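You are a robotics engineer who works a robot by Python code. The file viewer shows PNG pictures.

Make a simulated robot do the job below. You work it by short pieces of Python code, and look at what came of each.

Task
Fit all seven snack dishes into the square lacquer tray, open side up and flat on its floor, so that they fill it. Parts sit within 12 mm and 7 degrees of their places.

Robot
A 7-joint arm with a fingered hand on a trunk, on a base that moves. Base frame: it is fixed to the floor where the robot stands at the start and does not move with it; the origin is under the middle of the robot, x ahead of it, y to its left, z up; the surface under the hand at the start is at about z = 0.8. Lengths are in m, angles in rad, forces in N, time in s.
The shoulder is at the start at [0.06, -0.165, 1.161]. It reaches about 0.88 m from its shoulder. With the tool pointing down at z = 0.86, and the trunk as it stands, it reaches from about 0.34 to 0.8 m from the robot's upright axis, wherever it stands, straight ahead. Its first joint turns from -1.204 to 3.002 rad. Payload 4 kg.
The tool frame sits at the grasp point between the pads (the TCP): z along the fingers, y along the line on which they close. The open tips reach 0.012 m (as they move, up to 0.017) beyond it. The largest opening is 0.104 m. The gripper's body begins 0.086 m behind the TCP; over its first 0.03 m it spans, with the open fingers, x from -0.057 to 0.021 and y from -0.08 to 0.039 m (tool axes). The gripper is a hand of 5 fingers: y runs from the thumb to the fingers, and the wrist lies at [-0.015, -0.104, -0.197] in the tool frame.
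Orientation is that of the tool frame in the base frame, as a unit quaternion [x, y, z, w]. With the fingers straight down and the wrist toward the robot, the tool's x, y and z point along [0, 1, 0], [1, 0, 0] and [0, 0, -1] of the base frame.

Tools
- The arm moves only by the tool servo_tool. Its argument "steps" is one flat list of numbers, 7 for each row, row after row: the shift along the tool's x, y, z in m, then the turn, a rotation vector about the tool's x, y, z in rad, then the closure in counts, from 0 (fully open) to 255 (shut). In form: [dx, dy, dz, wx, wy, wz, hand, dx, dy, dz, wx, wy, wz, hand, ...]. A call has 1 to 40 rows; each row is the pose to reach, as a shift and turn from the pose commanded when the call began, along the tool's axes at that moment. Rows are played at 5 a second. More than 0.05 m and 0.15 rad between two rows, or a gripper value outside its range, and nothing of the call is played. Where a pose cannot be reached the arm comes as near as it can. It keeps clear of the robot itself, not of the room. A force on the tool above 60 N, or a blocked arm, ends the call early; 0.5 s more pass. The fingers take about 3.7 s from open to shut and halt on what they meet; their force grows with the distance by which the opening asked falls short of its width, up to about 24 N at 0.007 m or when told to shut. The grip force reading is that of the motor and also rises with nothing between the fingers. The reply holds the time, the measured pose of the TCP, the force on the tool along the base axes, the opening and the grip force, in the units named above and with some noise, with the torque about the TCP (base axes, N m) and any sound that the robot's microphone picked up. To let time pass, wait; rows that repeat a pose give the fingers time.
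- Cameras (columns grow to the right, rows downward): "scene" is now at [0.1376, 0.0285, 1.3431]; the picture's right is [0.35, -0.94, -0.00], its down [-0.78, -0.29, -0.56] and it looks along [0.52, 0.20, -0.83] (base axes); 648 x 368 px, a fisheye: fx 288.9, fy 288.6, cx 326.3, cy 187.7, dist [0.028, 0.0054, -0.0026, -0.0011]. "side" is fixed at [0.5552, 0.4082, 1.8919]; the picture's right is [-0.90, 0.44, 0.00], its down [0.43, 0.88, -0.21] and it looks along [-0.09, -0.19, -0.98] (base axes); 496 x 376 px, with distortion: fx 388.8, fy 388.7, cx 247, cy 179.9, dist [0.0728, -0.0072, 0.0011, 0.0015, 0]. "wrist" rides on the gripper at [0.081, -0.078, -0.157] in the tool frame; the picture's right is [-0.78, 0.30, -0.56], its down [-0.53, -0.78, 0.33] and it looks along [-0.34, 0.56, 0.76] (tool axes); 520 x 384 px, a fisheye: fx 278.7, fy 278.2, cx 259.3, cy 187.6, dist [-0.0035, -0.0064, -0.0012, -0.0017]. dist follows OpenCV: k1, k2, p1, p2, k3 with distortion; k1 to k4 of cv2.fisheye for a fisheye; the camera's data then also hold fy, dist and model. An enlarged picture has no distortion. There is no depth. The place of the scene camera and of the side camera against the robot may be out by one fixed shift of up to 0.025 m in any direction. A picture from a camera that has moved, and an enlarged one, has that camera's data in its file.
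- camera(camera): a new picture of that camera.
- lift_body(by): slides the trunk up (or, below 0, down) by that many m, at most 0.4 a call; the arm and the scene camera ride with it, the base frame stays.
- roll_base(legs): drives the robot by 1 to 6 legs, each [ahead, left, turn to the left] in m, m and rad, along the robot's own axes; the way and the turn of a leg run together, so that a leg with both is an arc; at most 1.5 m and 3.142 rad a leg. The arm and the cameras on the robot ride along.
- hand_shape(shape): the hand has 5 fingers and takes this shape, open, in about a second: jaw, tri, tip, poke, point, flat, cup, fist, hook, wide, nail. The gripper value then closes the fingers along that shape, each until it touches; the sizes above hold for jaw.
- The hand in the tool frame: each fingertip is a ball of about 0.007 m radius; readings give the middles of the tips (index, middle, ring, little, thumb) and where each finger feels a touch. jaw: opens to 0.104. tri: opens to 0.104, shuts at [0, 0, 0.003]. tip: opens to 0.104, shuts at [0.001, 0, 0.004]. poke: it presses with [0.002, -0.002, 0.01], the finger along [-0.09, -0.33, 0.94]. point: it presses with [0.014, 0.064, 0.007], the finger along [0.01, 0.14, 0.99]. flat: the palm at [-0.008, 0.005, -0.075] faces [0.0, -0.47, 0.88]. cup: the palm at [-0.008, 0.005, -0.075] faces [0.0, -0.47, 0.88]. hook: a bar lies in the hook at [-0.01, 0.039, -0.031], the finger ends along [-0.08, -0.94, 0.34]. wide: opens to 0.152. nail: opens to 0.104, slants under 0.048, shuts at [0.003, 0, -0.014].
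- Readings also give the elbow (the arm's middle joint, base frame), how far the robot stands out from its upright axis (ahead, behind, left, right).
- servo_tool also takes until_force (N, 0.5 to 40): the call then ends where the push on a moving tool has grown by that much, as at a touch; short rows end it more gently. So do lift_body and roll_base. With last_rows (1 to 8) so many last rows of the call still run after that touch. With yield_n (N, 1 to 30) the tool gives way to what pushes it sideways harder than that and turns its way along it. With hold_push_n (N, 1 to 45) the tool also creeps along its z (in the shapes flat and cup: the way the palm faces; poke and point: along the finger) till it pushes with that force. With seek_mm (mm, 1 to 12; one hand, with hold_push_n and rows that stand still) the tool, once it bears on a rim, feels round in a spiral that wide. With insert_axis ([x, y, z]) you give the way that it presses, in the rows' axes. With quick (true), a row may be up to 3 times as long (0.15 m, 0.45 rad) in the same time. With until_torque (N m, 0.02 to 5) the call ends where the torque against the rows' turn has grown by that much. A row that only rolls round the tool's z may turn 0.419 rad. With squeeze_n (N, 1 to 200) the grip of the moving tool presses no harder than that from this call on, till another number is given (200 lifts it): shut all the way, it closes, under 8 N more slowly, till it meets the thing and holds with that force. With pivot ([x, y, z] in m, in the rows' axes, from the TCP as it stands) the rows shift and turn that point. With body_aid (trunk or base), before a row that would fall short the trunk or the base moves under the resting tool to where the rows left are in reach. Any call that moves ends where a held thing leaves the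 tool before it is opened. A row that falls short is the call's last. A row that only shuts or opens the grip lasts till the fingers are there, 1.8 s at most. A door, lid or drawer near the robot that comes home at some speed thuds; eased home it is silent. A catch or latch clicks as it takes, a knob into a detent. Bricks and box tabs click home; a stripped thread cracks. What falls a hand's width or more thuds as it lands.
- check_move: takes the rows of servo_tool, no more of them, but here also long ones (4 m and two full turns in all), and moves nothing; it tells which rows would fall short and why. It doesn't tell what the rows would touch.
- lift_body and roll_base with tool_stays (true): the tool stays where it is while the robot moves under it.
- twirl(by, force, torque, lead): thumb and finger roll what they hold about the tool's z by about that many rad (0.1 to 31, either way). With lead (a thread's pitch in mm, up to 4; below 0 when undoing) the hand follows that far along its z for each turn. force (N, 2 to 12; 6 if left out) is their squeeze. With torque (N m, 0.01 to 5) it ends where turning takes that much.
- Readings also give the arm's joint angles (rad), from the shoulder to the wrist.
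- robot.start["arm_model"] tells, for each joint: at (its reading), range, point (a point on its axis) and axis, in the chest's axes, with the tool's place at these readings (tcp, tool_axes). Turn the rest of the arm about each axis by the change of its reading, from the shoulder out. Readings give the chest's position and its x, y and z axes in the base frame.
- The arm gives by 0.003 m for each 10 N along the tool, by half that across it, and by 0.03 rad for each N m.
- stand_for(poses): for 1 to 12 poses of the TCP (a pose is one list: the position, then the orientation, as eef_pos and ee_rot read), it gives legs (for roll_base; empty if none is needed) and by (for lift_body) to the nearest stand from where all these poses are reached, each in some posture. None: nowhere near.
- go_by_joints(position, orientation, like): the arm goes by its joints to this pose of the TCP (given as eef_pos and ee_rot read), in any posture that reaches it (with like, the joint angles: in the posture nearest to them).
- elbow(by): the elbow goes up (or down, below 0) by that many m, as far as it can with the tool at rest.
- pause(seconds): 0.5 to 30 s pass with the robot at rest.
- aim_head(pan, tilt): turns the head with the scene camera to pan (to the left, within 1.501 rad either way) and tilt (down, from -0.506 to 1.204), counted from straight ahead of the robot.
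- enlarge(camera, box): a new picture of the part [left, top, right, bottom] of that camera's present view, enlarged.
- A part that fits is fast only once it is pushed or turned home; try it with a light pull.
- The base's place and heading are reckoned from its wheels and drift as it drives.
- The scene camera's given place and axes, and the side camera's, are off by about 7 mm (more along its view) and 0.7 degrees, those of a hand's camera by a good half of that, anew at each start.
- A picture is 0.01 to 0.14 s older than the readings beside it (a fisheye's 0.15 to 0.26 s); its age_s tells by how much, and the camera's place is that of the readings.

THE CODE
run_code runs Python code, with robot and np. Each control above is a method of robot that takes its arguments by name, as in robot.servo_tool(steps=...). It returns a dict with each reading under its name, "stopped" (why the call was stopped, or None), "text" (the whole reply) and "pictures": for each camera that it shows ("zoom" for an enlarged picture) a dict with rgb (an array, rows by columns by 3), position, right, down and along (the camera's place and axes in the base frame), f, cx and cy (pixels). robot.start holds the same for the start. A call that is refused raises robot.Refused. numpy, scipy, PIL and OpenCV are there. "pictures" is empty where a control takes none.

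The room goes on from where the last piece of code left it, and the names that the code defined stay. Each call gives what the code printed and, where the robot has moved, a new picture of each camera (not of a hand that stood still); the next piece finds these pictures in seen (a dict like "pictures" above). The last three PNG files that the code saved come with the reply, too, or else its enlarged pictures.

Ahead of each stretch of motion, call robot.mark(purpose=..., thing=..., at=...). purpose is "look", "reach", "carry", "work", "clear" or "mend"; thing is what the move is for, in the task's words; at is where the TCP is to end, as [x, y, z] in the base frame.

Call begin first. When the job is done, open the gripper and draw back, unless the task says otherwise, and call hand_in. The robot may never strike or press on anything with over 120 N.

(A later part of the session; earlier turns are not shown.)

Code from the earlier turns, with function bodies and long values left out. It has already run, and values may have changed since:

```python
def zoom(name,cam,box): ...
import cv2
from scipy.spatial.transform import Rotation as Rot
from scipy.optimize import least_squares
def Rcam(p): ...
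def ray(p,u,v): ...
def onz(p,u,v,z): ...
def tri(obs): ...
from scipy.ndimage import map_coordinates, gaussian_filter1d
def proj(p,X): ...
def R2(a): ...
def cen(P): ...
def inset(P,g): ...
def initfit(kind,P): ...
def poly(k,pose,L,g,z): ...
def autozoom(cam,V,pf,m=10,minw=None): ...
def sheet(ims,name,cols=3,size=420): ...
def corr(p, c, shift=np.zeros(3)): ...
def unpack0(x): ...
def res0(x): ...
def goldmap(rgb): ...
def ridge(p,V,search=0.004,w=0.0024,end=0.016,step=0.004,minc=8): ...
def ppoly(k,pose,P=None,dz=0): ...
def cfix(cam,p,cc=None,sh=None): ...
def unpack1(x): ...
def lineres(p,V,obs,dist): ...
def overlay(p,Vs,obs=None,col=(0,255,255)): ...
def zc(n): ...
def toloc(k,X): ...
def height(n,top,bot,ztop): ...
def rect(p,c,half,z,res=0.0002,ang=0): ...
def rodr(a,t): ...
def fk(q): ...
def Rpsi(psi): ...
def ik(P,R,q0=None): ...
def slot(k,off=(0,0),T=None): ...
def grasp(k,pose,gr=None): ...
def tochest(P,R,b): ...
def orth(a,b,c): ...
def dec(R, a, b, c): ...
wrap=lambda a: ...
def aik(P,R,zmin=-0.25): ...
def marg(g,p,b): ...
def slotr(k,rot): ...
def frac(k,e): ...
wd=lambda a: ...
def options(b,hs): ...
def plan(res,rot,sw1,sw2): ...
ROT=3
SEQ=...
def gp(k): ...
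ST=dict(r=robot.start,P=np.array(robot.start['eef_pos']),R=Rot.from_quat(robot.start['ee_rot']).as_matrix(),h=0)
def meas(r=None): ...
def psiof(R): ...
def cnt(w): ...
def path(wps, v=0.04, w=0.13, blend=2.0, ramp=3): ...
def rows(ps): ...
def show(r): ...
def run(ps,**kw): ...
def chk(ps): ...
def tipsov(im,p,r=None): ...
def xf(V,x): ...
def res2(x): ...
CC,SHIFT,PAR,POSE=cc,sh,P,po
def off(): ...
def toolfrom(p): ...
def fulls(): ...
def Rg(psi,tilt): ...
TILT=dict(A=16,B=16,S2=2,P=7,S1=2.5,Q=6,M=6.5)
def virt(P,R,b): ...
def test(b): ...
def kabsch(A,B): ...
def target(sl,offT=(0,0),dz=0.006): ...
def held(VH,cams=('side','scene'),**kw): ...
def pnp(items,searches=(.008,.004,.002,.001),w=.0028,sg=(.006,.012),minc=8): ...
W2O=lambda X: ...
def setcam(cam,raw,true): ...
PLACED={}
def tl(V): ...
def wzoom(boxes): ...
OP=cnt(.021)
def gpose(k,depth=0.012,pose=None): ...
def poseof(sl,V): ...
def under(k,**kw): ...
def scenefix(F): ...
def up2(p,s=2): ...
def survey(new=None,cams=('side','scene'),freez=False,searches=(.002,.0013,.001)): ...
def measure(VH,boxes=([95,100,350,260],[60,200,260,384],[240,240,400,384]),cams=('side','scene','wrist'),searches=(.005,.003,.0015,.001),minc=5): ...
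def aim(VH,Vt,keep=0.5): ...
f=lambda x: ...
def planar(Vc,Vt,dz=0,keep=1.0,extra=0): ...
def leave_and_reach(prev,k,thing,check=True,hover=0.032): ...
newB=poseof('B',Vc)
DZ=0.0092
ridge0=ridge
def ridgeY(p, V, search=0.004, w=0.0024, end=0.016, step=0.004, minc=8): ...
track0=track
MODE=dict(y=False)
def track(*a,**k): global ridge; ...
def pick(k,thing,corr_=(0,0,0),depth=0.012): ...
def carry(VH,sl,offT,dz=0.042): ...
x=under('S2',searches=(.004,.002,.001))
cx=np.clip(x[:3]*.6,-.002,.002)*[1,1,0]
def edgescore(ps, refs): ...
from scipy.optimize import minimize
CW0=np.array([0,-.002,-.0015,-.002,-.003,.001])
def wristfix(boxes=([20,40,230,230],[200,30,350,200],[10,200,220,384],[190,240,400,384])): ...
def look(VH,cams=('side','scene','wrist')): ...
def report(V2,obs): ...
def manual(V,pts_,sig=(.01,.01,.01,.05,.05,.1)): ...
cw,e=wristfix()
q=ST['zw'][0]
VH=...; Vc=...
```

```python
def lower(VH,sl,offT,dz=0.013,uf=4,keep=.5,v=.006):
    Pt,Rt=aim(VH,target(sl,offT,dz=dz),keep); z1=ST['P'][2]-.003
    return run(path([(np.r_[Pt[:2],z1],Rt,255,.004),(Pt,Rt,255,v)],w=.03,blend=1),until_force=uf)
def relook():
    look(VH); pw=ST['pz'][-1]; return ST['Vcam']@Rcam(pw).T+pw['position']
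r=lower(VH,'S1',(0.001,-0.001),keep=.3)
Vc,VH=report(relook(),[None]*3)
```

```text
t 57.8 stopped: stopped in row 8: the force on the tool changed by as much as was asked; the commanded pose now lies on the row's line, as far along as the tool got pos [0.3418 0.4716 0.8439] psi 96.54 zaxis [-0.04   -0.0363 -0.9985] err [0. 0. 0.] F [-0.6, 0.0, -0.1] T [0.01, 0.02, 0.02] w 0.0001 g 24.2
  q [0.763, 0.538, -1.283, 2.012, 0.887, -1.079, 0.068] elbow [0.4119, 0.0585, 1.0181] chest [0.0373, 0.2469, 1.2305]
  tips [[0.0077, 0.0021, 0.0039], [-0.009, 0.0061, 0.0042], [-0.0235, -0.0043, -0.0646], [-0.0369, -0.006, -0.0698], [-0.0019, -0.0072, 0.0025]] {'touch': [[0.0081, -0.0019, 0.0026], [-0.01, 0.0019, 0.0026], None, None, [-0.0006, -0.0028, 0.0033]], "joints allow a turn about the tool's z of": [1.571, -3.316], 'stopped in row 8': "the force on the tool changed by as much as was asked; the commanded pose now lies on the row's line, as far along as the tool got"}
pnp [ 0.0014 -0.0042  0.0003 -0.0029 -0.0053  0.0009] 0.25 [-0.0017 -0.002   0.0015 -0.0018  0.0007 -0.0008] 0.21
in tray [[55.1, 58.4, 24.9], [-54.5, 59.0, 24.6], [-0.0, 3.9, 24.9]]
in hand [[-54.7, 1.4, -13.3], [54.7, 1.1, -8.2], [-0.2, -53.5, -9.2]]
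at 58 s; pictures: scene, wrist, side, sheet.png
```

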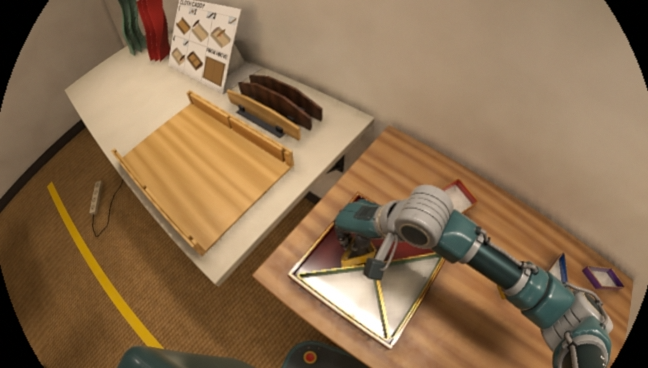

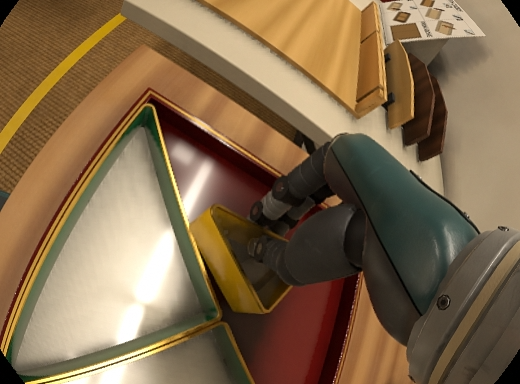

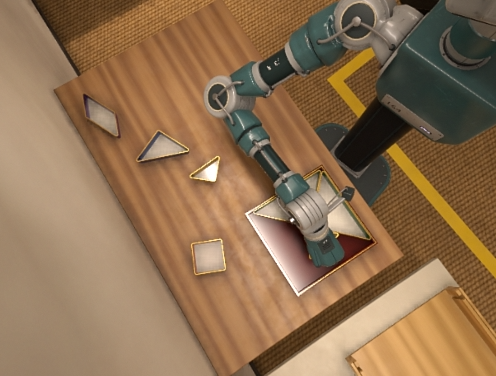

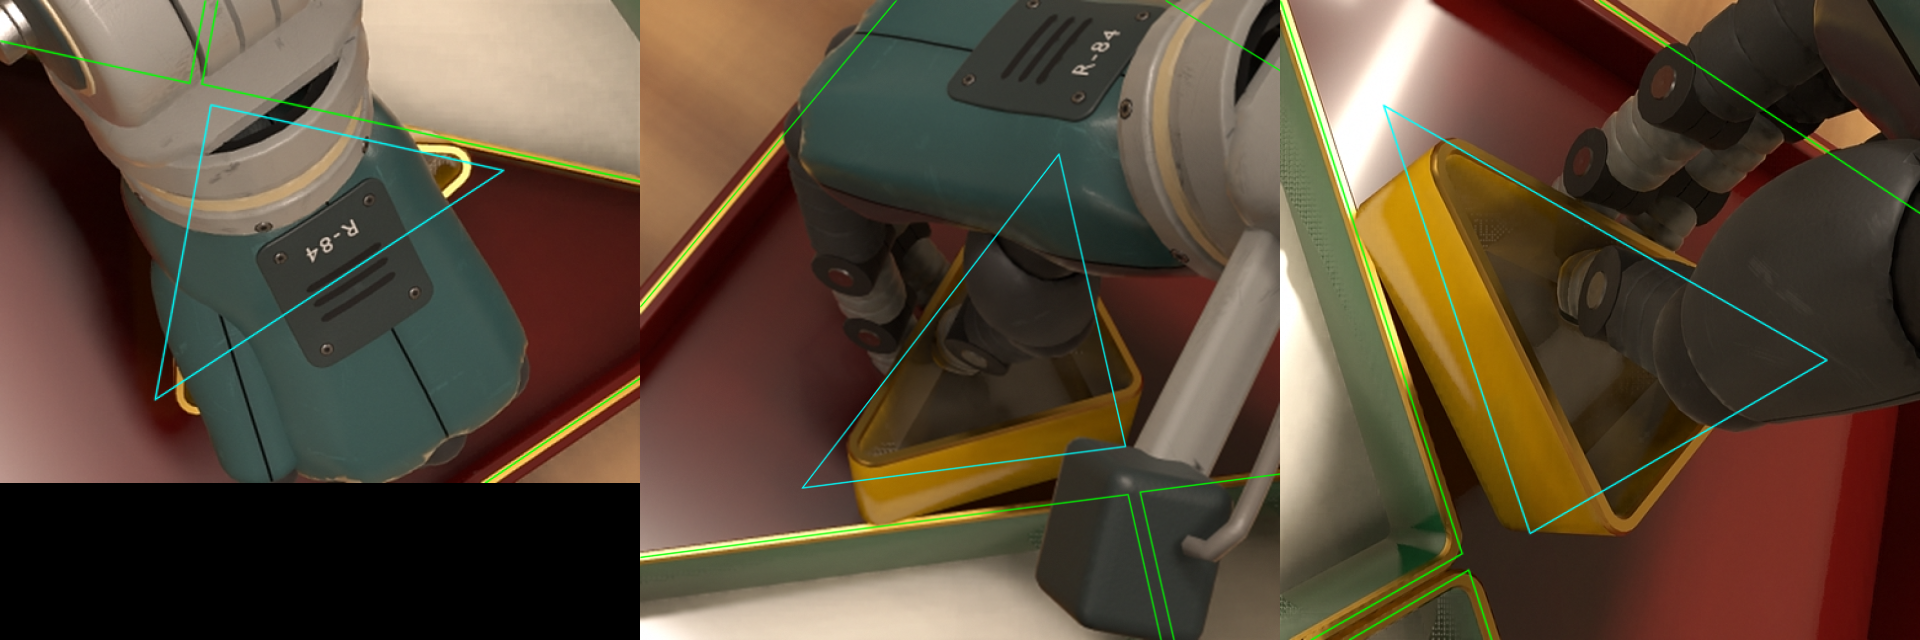

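```python
Vlevel=ST['Vcam'].copy()
Vc,VH2=manual(Vc,[(1,1445,185),(1,1520,332),(1,1600,490),(2,1650,500),(2,1695,443),(0,1490,163),(0,1550,196),(0,1660,257),
(1,900,455),(1,1000,428),(1,1100,400),(2,1128,360),(2,1105,312),(0,870,410),(0,930,310),(0,958,262),(1,435,148),(0,455,187),(2,180,385)],sig=(.02,.02,.02,.5,.5,.5))
print(ST['r']['text'])
```

```text
[ 0.0032  0.0027  0.004  -0.2593  0.2113  0.17  ] [ 0.1 -0.4  0.9  0.  -0.4 -0.7  0.  -0.8  0.  -0.1 -0.3  0.4  0.3  0.1  0.1 -0.2  0.3  0.3  0.4]
in tray [[52.8, 67.5, 11.2], [-52.3, 52.8, 38.7], [10.6, 7.6, 36.5]]
in hand [[-53.0, 10.9, 0.2], [53.1, -5.4, -22.2], [-10.3, -50.1, -21.3]]
time_s: 57.8
eef_pos: [0.3418, 0.4716, 0.8439]
ee_rot: [-0.057, 0.998, -0.017, -0.021]
contact_force: [-0.6, 0.0, -0.1]
wrist_torque: [0.01, 0.02, 0.02]
gripper_width: 0.0001
grasp_force: 24.2
shape: tri
fingertips: [[0.0077, 0.0021, 0.0039], [-0.009, 0.0061, 0.0042], [-0.0235, -0.0043, -0.0646], [-0.0369, -0.006, -0.0698], [-0.0019, -0.0072, 0.0025]]
touch: [[0.0081, -0.0019, 0.0026], [-0.01, 0.0019, 0.0026], -, -, [-0.0006, -0.0028, 0.0033]]
joint angles: [0.763, 0.538, -1.283, 2.012, 0.887, -1.079, 0.068]
elbow: [0.4119, 0.0585, 1.0181]
joints allow a turn about the tool's z of: [1.571, -3.316]
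trunk travel left (down, up): [-0.727, 0.183]
robot x, y, heading: [0.0345, 0.2476, 0.416]
stands out: [0.443, 0.24, 0.24, 0.394]
chest position: [0.0373, 0.2469, 1.2305]
chest axes: [[0.9168, 0.3994, -0.0021], [-0.3994, 0.9168, 0.0017], [0.0026, -0.0007, 1.0]]
head pan, tilt: [0.36, 0.976]
stopped in row 8: the force on the tool changed by as much as was asked; the commanded pose now lies on the row's line, as far along as the tool got
at 58 s; pictures: sheet.png
```

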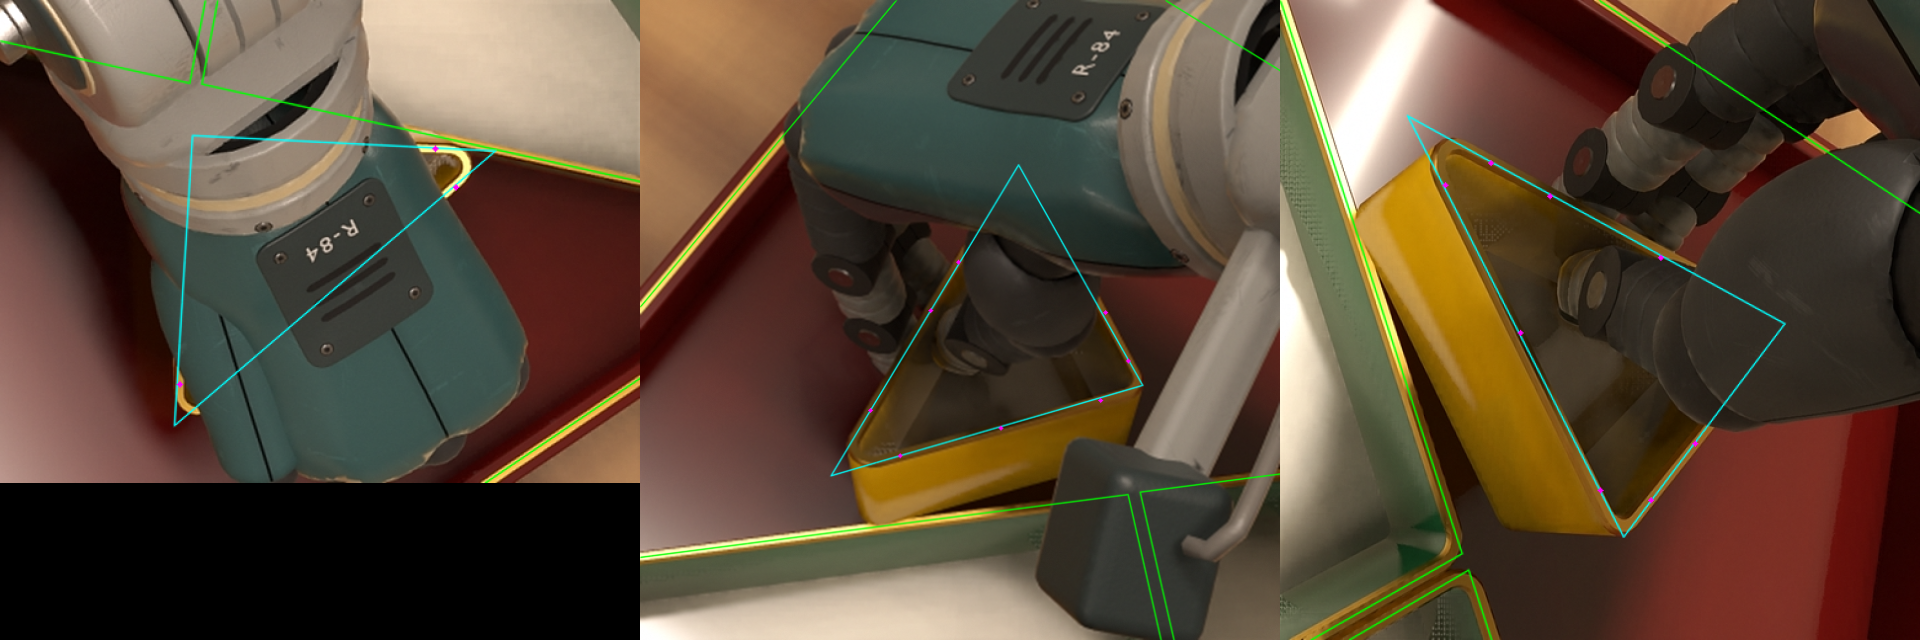

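```python
def tv(x,y,z=0): return np.r_[R2(POSE['T'][2])@np.array([x,y]),z]*0.001
robot.mark(purpose='mend',thing='far small yellow snack dish',at=list(ST['P']+tv(8,7,-15)))
r=run(path([(ST['P']+tv(8,7,0),ST['R'],255,.004)],blend=1))
r=run(path([(ST['P']+tv(0,0,-9),ST['R'],255,.002)],blend=1),squeeze_n=10)
Vc,VH2=report(relook(),[None]*3)
```

```text
t 59.1 stopped: None pos [0.3494 0.4792 0.8414] psi 96.54 zaxis [-0.04   -0.0363 -0.9985] err [ 0.5146 -0.3245 -2.5   ] F [-0.5, -0.2, -0.8] T [-0.01, 0.01, 0.0] w 0.0001 g 24.3
  q [0.773, 0.524, -1.279, 1.977, 0.902, -1.07, 0.045] elbow [0.4123, 0.0652, 1.0189] chest [0.0374, 0.247, 1.2306]
  tips [[0.0077, 0.0021, 0.0039], [-0.0059, 0.0068, 0.0041], [-0.0235, -0.0043, -0.0646], [-0.0369, -0.006, -0.0698], [-0.0019, -0.0072, 0.0025]] {'touch': [[0.0074, -0.0015, 0.0024], [-0.0076, 0.0026, 0.0043], None, None, [-0.0001, -0.0032, 0.003]], "joints allow a turn about the tool's z of": [1.571, -3.316]}
t 60.9 stopped: None pos [0.3482 0.4797 0.8339] psi 96.54 zaxis [-0.0381 -0.0342 -0.9987] err [-0.6854  0.1755 -1.    ] F [0.1, 0.1, -0.2] T [0.04, -0.01, 0.01] w 0.0001 g 10.2
  q [0.761, 0.52, -1.286, 1.963, 0.892, -1.056, 0.038] elbow [0.4129, 0.0678, 1.0149] chest [0.0373, 0.2469, 1.2306]
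  tips [[0.0092, 0.0023, 0.0036], [-0.0089, 0.0045, 0.0032], [-0.0235, -0.0043, -0.0646], [-0.0369, -0.006, -0.0698], [0.002, -0.0089, 0.003]] {'touch': [[0.009, -0.0011, 0.0039], [-0.0099, -0.0005, 0.0024], None, None, [0.0013, -0.0047, 0.0029]], "joints allow a turn about the tool's z of": [1.92, -3.316]}
pnp [ 0.0021 -0.0047  0.0016 -0.0028 -0.0026  0.001 ] 0.32 [-0.0017 -0.0024  0.0015 -0.0022  0.0007 -0.0007] 0.18
in tray [[61.2, 74.0, 2.3], [-44.0, 59.2, 29.3], [18.8, 14.0, 27.2]]
in hand [[-54.0, 10.1, -0.8], [52.1, -6.3, -22.9], [-11.2, -50.9, -22.1]]
at 61 s; pictures: scene, wrist, side, sheet.png
```

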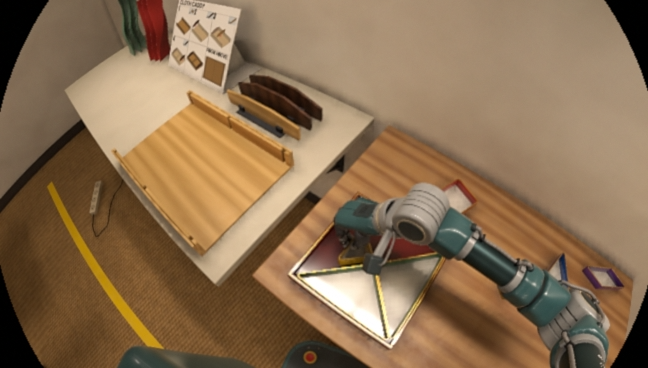

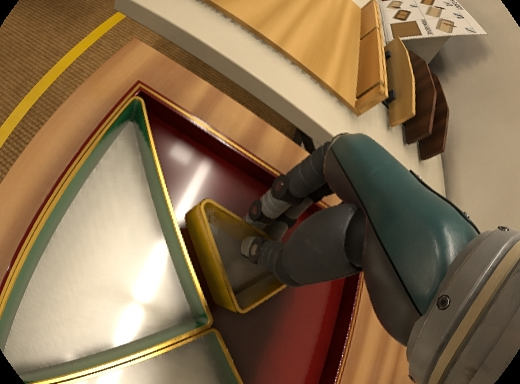

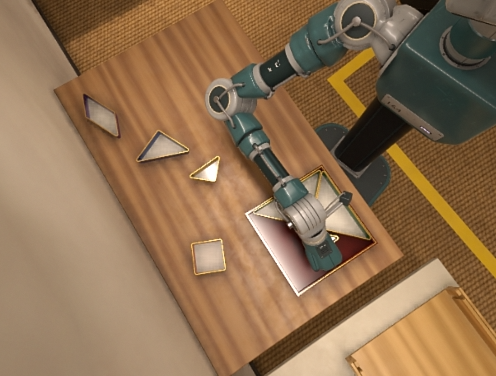

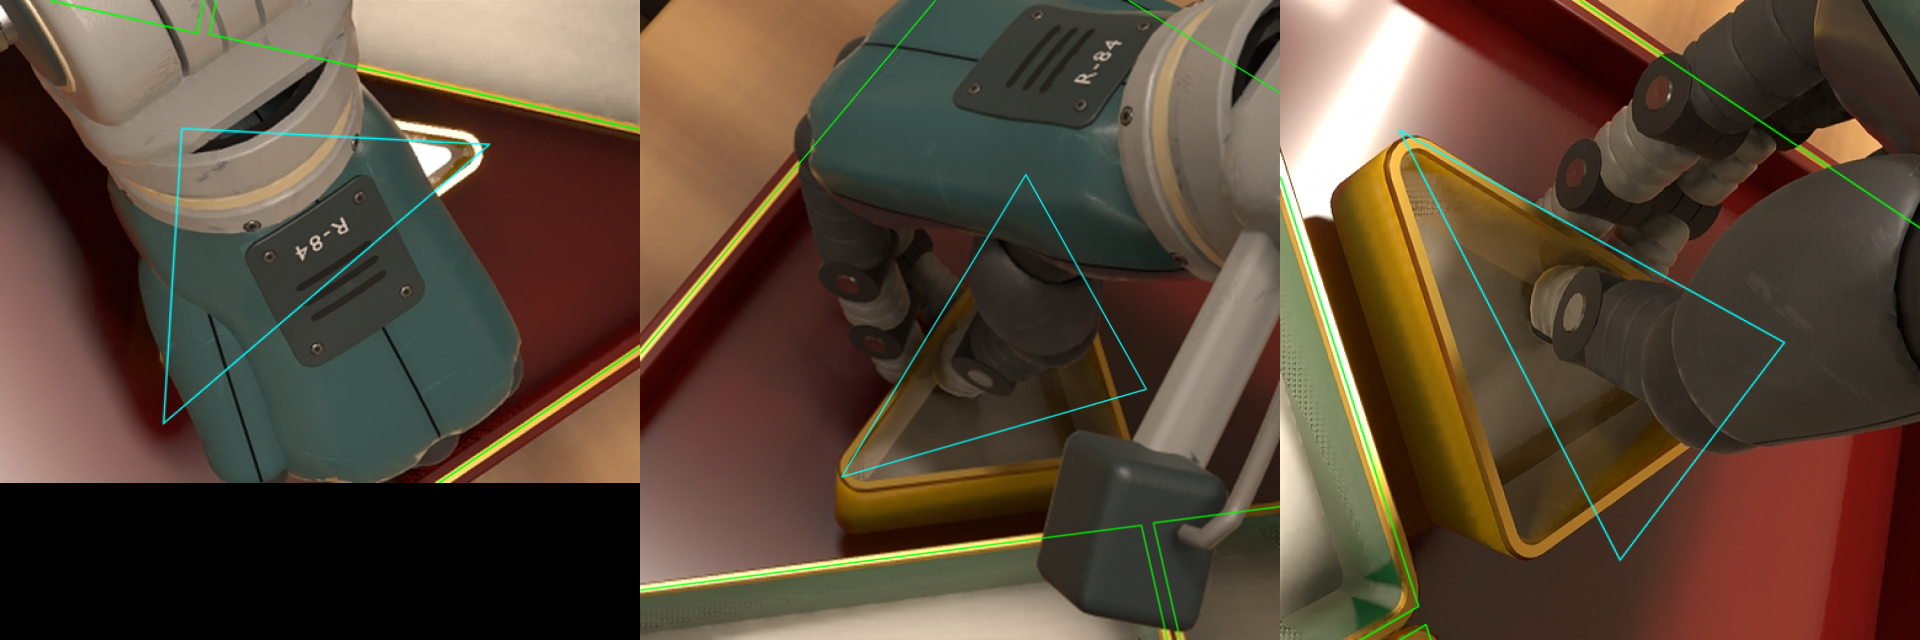

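```python
Vc,VH=manual(Vc,[(1,1403,190),(1,1445,335),(1,1503,510),(2,1565,528),(2,1675,450),(0,1450,158),(0,1530,206),(0,1640,271),
(1,900,480),(1,1040,465),(2,1123,420),(2,1098,350),(0,865,432),(0,900,383),(0,962,300),(1,410,127),(1,455,133),(0,465,172),(0,445,187)],sig=(.02,.02,.02,.5,.5,.5))
```

```text
[-0.0053 -0.004  -0.0025  0.2736 -0.0261 -0.143 ] [ 0.1 -0.2 -0.1 -0.2  0.1 -0.3 -0.5  0.3  0.  -0.1  0.1  0.4 -0.3  0.1  0.  -0.   0.3  0.1 -0.3]
in tray [[59.5, 66.7, 9.1], [-48.5, 61.2, 27.0], [7.8, 9.3, 15.3]]
in hand [[-52.1, 2.6, -7.3], [56.5, -4.2, -20.5], [-0.7, -55.4, -9.6]]
at 61 s; pictures: sheet.png
```

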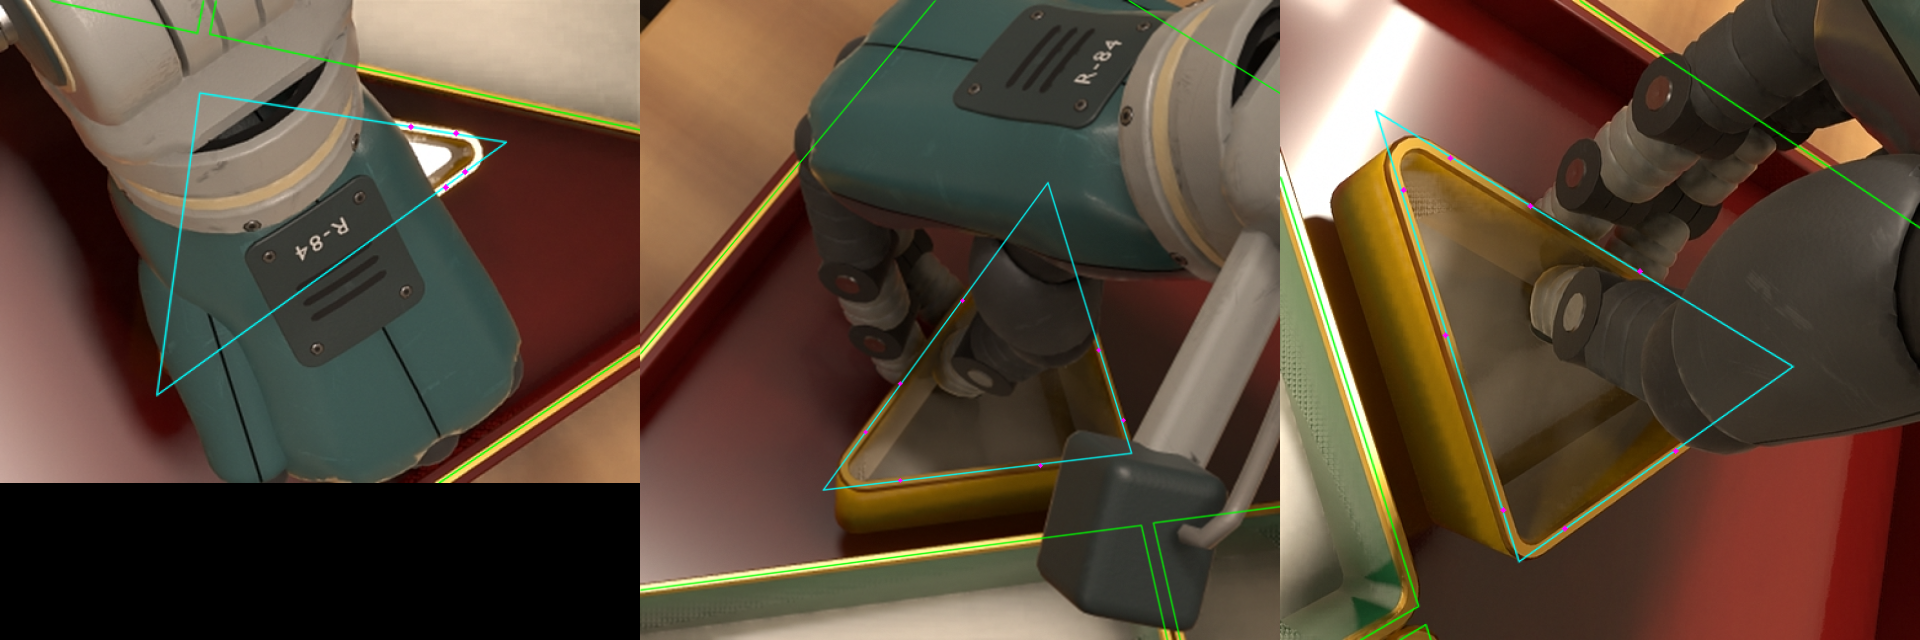

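```python
Pt,Rt=aim(VH,target('S1',(0.0004,-0.0022),dz=DZ+.0005),keep=.5)
robot.mark(purpose='carry',thing='far small yellow snack dish',at=list(Pt))
r=run(path([(Pt,Rt,255,.002)],w=.03,blend=1),until_force=5)
Vc,VH2=report(relook(),[None]*3); print(tl(target('S1',(-.0006,-.0034),dz=DZ)).round(1).tolist())
```

```text
t 63.2 stopped: stopped in row 8: the force on the tool changed by as much as was asked; the commanded pose now lies on the row's line, as far along as the tool got pos [0.3478 0.4736 0.8274] psi 94.02 zaxis [ 0.1099 -0.0561 -0.9924] err [0. 0. 0.] F [0.3, 0.2, 2.1] T [-0.03, -0.03, -0.05] w 0.0001 g 9.9
  q [0.728, 0.508, -1.326, 2.04, 0.635, -1.138, 0.155] elbow [0.4027, 0.0667, 1.0052] chest [0.037, 0.2468, 1.2306]
  tips [[0.0106, 0.0032, 0.0034], [-0.0093, 0.008, 0.0041], [-0.0235, -0.0043, -0.0646], [-0.0369, -0.006, -0.0698], [0.0006, -0.0087, 0.0032]] {'touch': [[0.0087, -0.0013, 0.0041], [-0.0096, 0.0018, 0.0042], None, None, [0.0016, -0.0044, 0.0038]], "joints allow a turn about the tool's z of": [1.92, -3.491], 'stopped in row 8': "the force on the tool changed by as much as was asked; the commanded pose now lies on the row's line, as far along as the tool got"}
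pnp [ 0.0014 -0.0036 -0.0004 -0.0003 -0.0005  0.001 ] 0.28 [-0.0018 -0.0022  0.0014 -0.0021  0.0005 -0.001 ] 0.19
in tray [[55.9, 58.0, 10.6], [-53.7, 57.3, 12.5], [1.4, 2.9, 10.9]]
in hand [[-50.9, 1.6, -7.8], [57.7, -5.3, -20.8], [0.4, -56.4, -9.8]]
[[54.2, 54.3, 9.2], [-55.4, 54.3, 9.2], [-0.6, -0.5, 9.2]]
at 63 s; pictures: scene, wrist, side, sheet.png
```

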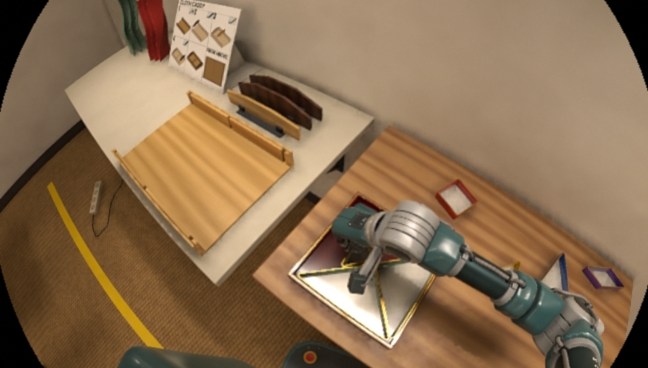

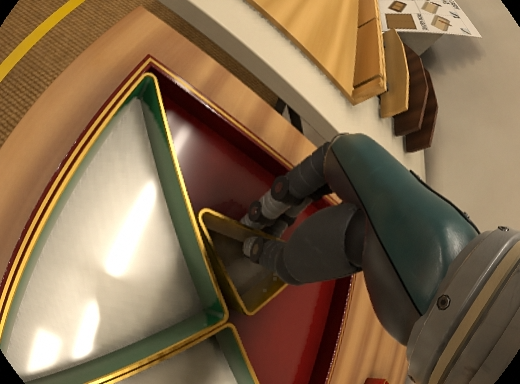

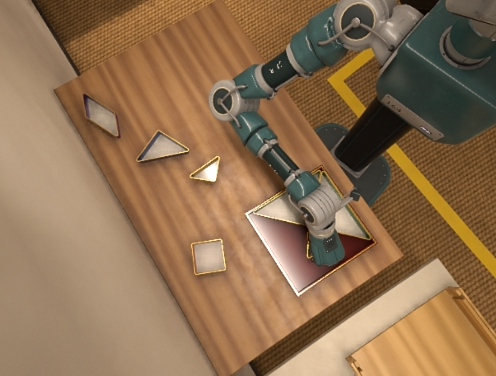

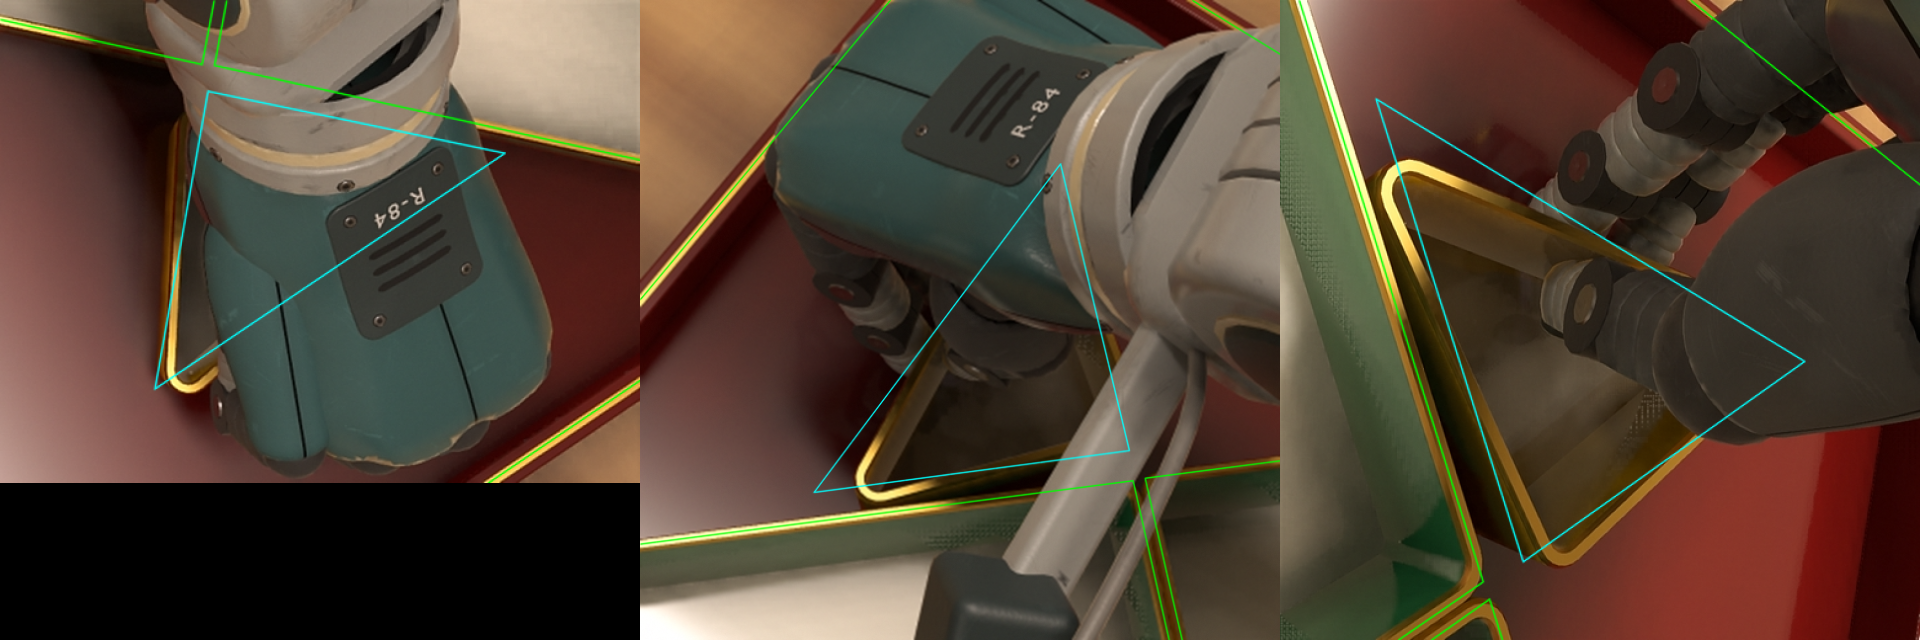

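```python
Vc,VH=manual(Vc,[(1,1393,210),(1,1420,267),(1,1530,515),(2,1595,538),(2,1690,446),(0,1440,176),(0,1520,208),(0,1670,273),
(1,900,491),(1,950,481),(2,1112,345),(0,875,455),(0,925,360),(2,172,360),(2,177,260),(2,184,150),(0,205,381)],sig=(.02,.02,.02,.5,.5,.5))
```

```text
[ 0.0025 -0.0004  0.0006  0.0098  0.0351  0.1393] [-0.4 -0.1  0.7 -0.3  0.5 -0.3  0.3  0.5  0.2 -0.1  0.2  0.1  0.1 -0.2  0.1 -0.2  0.1]
in tray [[55.1, 64.7, 9.7], [-53.2, 48.7, 15.1], [8.9, 2.5, 10.9]]
in hand [[-49.7, 8.3, -7.4], [56.5, -14.0, -22.8], [-7.0, -56.3, -9.0]]
at 63 s; pictures: sheet.png
```

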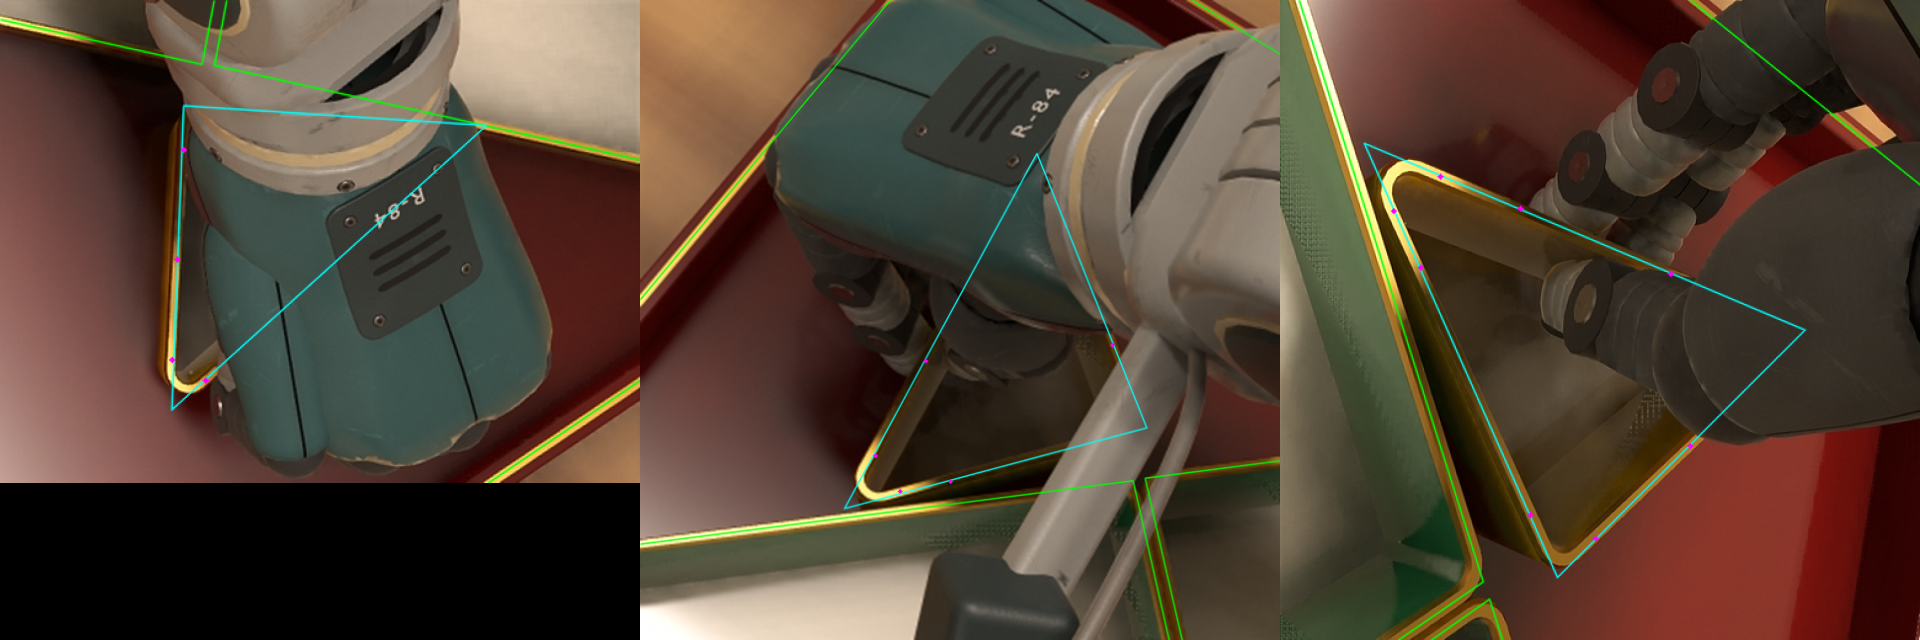

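```python
Pt,Rt=aim(VH,target('S1',(-0.001,-0.0038),dz=DZ+.0005),keep=.5)
print((Pt-ST['P'])*1000)
r=run(path([(ST['P']+[0,0,.0015],ST['R'],255,.002),(Pt+[0,0,.003],Rt,255,.0015),(Pt,Rt,255,.0015)],w=.035,blend=1),until_force=7)
Vc,VH2=report(relook(),[None]*3)
```

```text
[-0.5328 -4.0625 -2.4388]
t 65.1 stopped: None pos [0.3481 0.4684 0.8266] psi 85.74 zaxis [ 0.1538 -0.0994 -0.9831] err [ 0.8328 -1.1375  1.6388] F [0.2, 1.7, 5.4] T [0.03, -0.03, 0.02] w 0.0001 g 10.3
  q [0.682, 0.475, -1.328, 2.079, 0.457, -1.262, 0.318] elbow [0.3918, 0.0749, 0.9902] chest [0.0356, 0.2474, 1.2325]
  tips [[0.0101, 0.002, 0.0042], [-0.0087, 0.0069, 0.0044], [-0.0235, -0.0043, -0.0646], [-0.0369, -0.006, -0.0698], [-0.001, -0.0087, 0.0026]] {'touch': [[0.0082, -0.0017, 0.004], [-0.0091, 0.0019, 0.0038], None, None, [0.0009, -0.0038, 0.0033]], "joints allow a turn about the tool's z of": [1.745, -3.665]}
pnp [ 0.0018 -0.0052 -0.001  -0.0034 -0.0031  0.0028] 0.29 [-0.0017 -0.0027  0.0018 -0.0027  0.0007 -0.0008] 0.18
in tray [[53.0, 54.4, 11.5], [-56.6, 54.2, 11.8], [-1.7, -0.5, 12.1]]
in hand [[-48.1, 9.5, -8.0], [58.1, -12.8, -23.6], [-5.4, -55.1, -9.8]]
at 65 s; pictures: scene, wrist, side, sheet.png
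```

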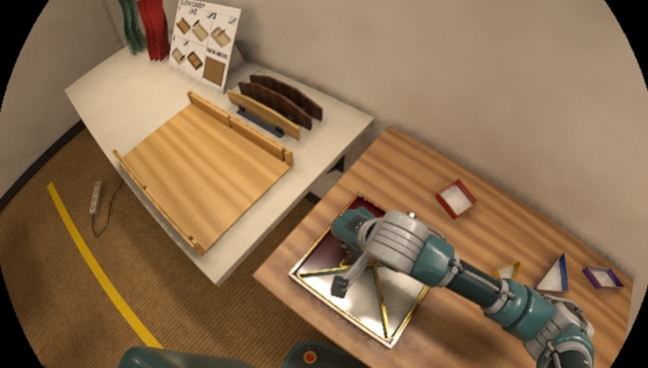

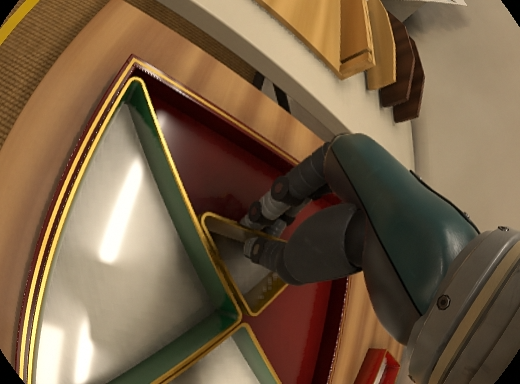

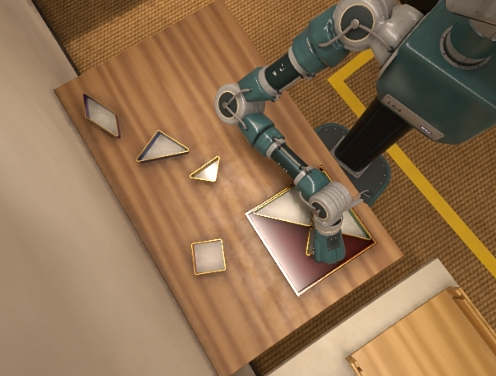

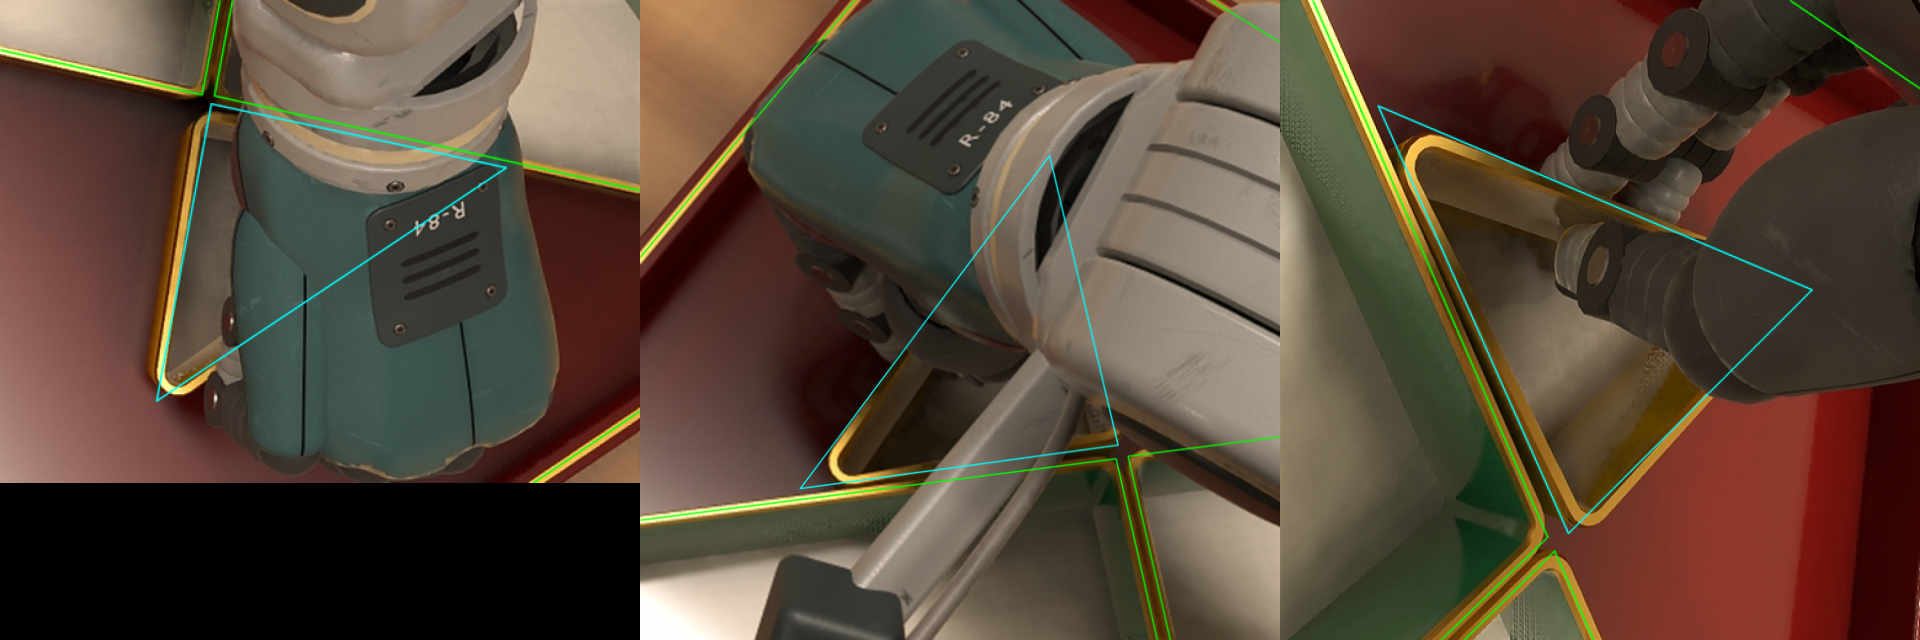

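```python
Vc,VH=manual(Vc,[(1,1420,190),(1,1490,333),(1,1560,480),(2,1620,497),(2,1700,402),(0,1460,149),(0,1530,175),(0,1660,222),
(1,880,474),(1,920,468),(1,1090,439),(0,845,432),(0,905,350),(2,163,360),(2,178,250),(2,191,145),(0,200,380),(1,220,120)],sig=(.02,.02,.02,.02,.02,.5))
d=poseof('S1',Vc)-slotr('S1',ROT); print(d[:2]@R2(POSE['T'][2])*1000,np.degrees(wrap(d[2])))
```

```text
[ 0.0029  0.0008 -0.0008  0.0026  0.0146  0.0417] [ 0.2  0.  -0.4  0.3  0.3 -0.1 -0.4 -0.5 -0.7  0.1  0.1  0.2  0.  -0.4  0.4 -0.   0.  -0.2]
in tray [[55.1, 57.1, 10.0], [-54.3, 52.3, 11.8], [2.8, -0.0, 11.1]]
in hand [[-49.4, 12.7, -6.5], [55.6, -14.2, -23.1], [-9.4, -53.7, -8.3]]
[ 1.1789 -3.0101] 2.509346565421715
at 65 s; pictures: sheet.png
```

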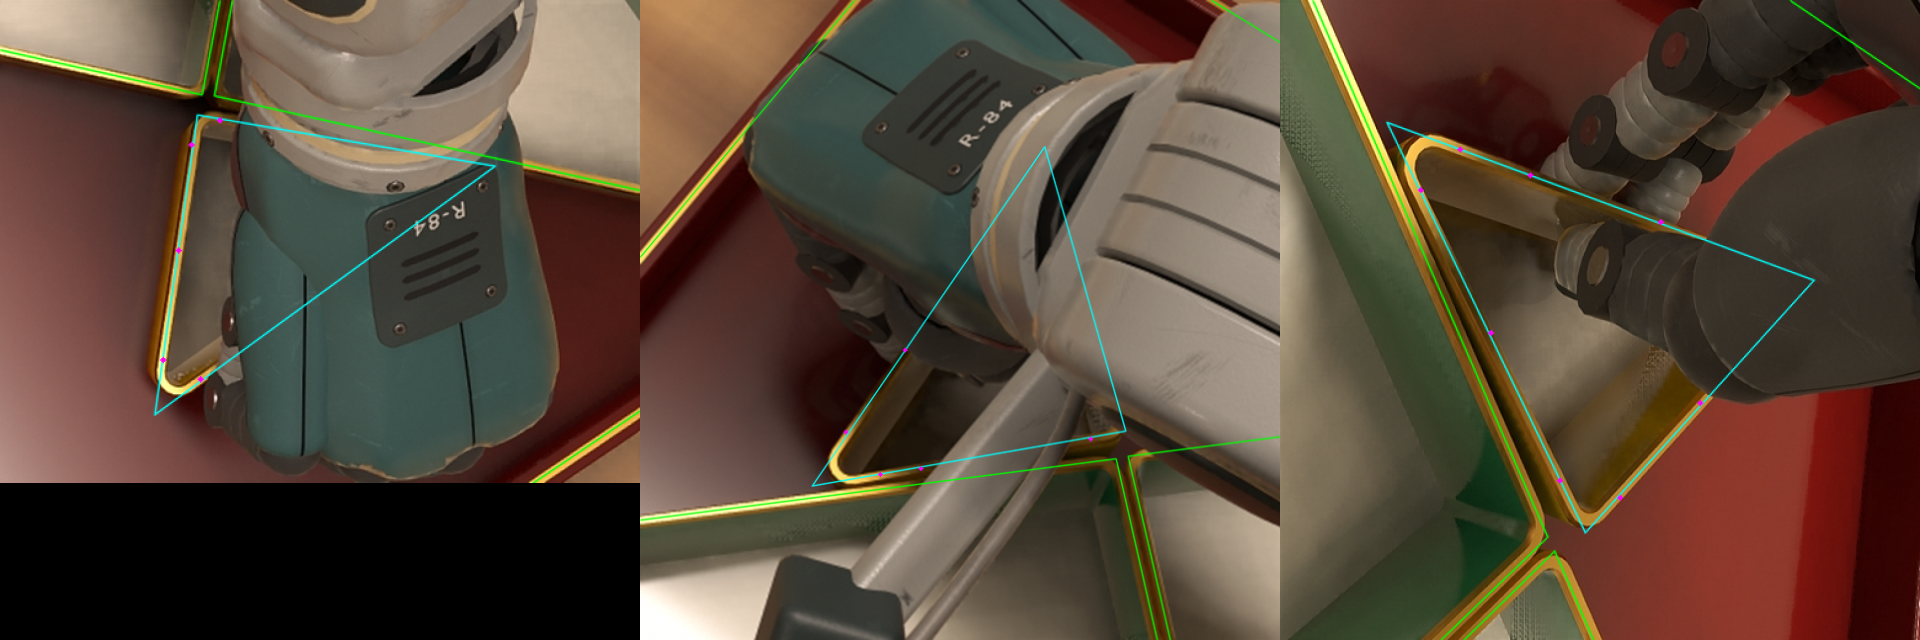

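```python
Rn=Rot.from_euler('z',-2.6,degrees=True).as_matrix()@ST['R']
r=run(path([(ST['P']+tv(0,0,2),ST['R'],255,.002),(ST['P']+tv(-2.2,-1.0,2),Rn,255,.001)],w=.02,blend=1))
Vc,VH2=report(relook(),[None]*3)
```

```text
t 67.0 stopped: None pos [0.3454 0.4685 0.8269] psi 83.32 zaxis [ 0.1532 -0.1086 -0.9822] err [ 0.1943  0.2237 -0.0612] F [0.8, 0.0, 2.0] T [-0.02, 0.02, 0.02] w 0.0001 g 10.3
  q [0.67, 0.461, -1.325, 2.086, 0.422, -1.297, 0.36] elbow [0.3918, 0.0762, 0.987] chest [0.0355, 0.2473, 1.2324]
  tips [[0.0085, 0.0028, 0.0041], [-0.0088, 0.0072, 0.0038], [-0.0235, -0.0043, -0.0646], [-0.0369, -0.006, -0.0698], [-0.001, -0.0087, 0.0026]] {'touch': [[0.0071, -0.0018, 0.0037], [-0.0098, 0.0029, 0.0045], None, None, [0.0011, -0.0042, 0.0035]], "joints allow a turn about the tool's z of": [1.745, -3.84]}
pnp [ 0.0013 -0.0048 -0.0002 -0.0052 -0.0039  0.0014] 0.31 [-0.0017 -0.0025  0.0017 -0.0025  0.0006 -0.0009] 0.18
in tray [[53.4, 53.9, 10.6], [-56.1, 53.9, 12.1], [-1.3, -0.9, 11.9]]
in hand [[-50.6, 11.4, -6.3], [54.4, -15.4, -23.0], [-10.6, -54.9, -8.2]]
at 67 s; pictures: scene, wrist, side, sheet.png
```

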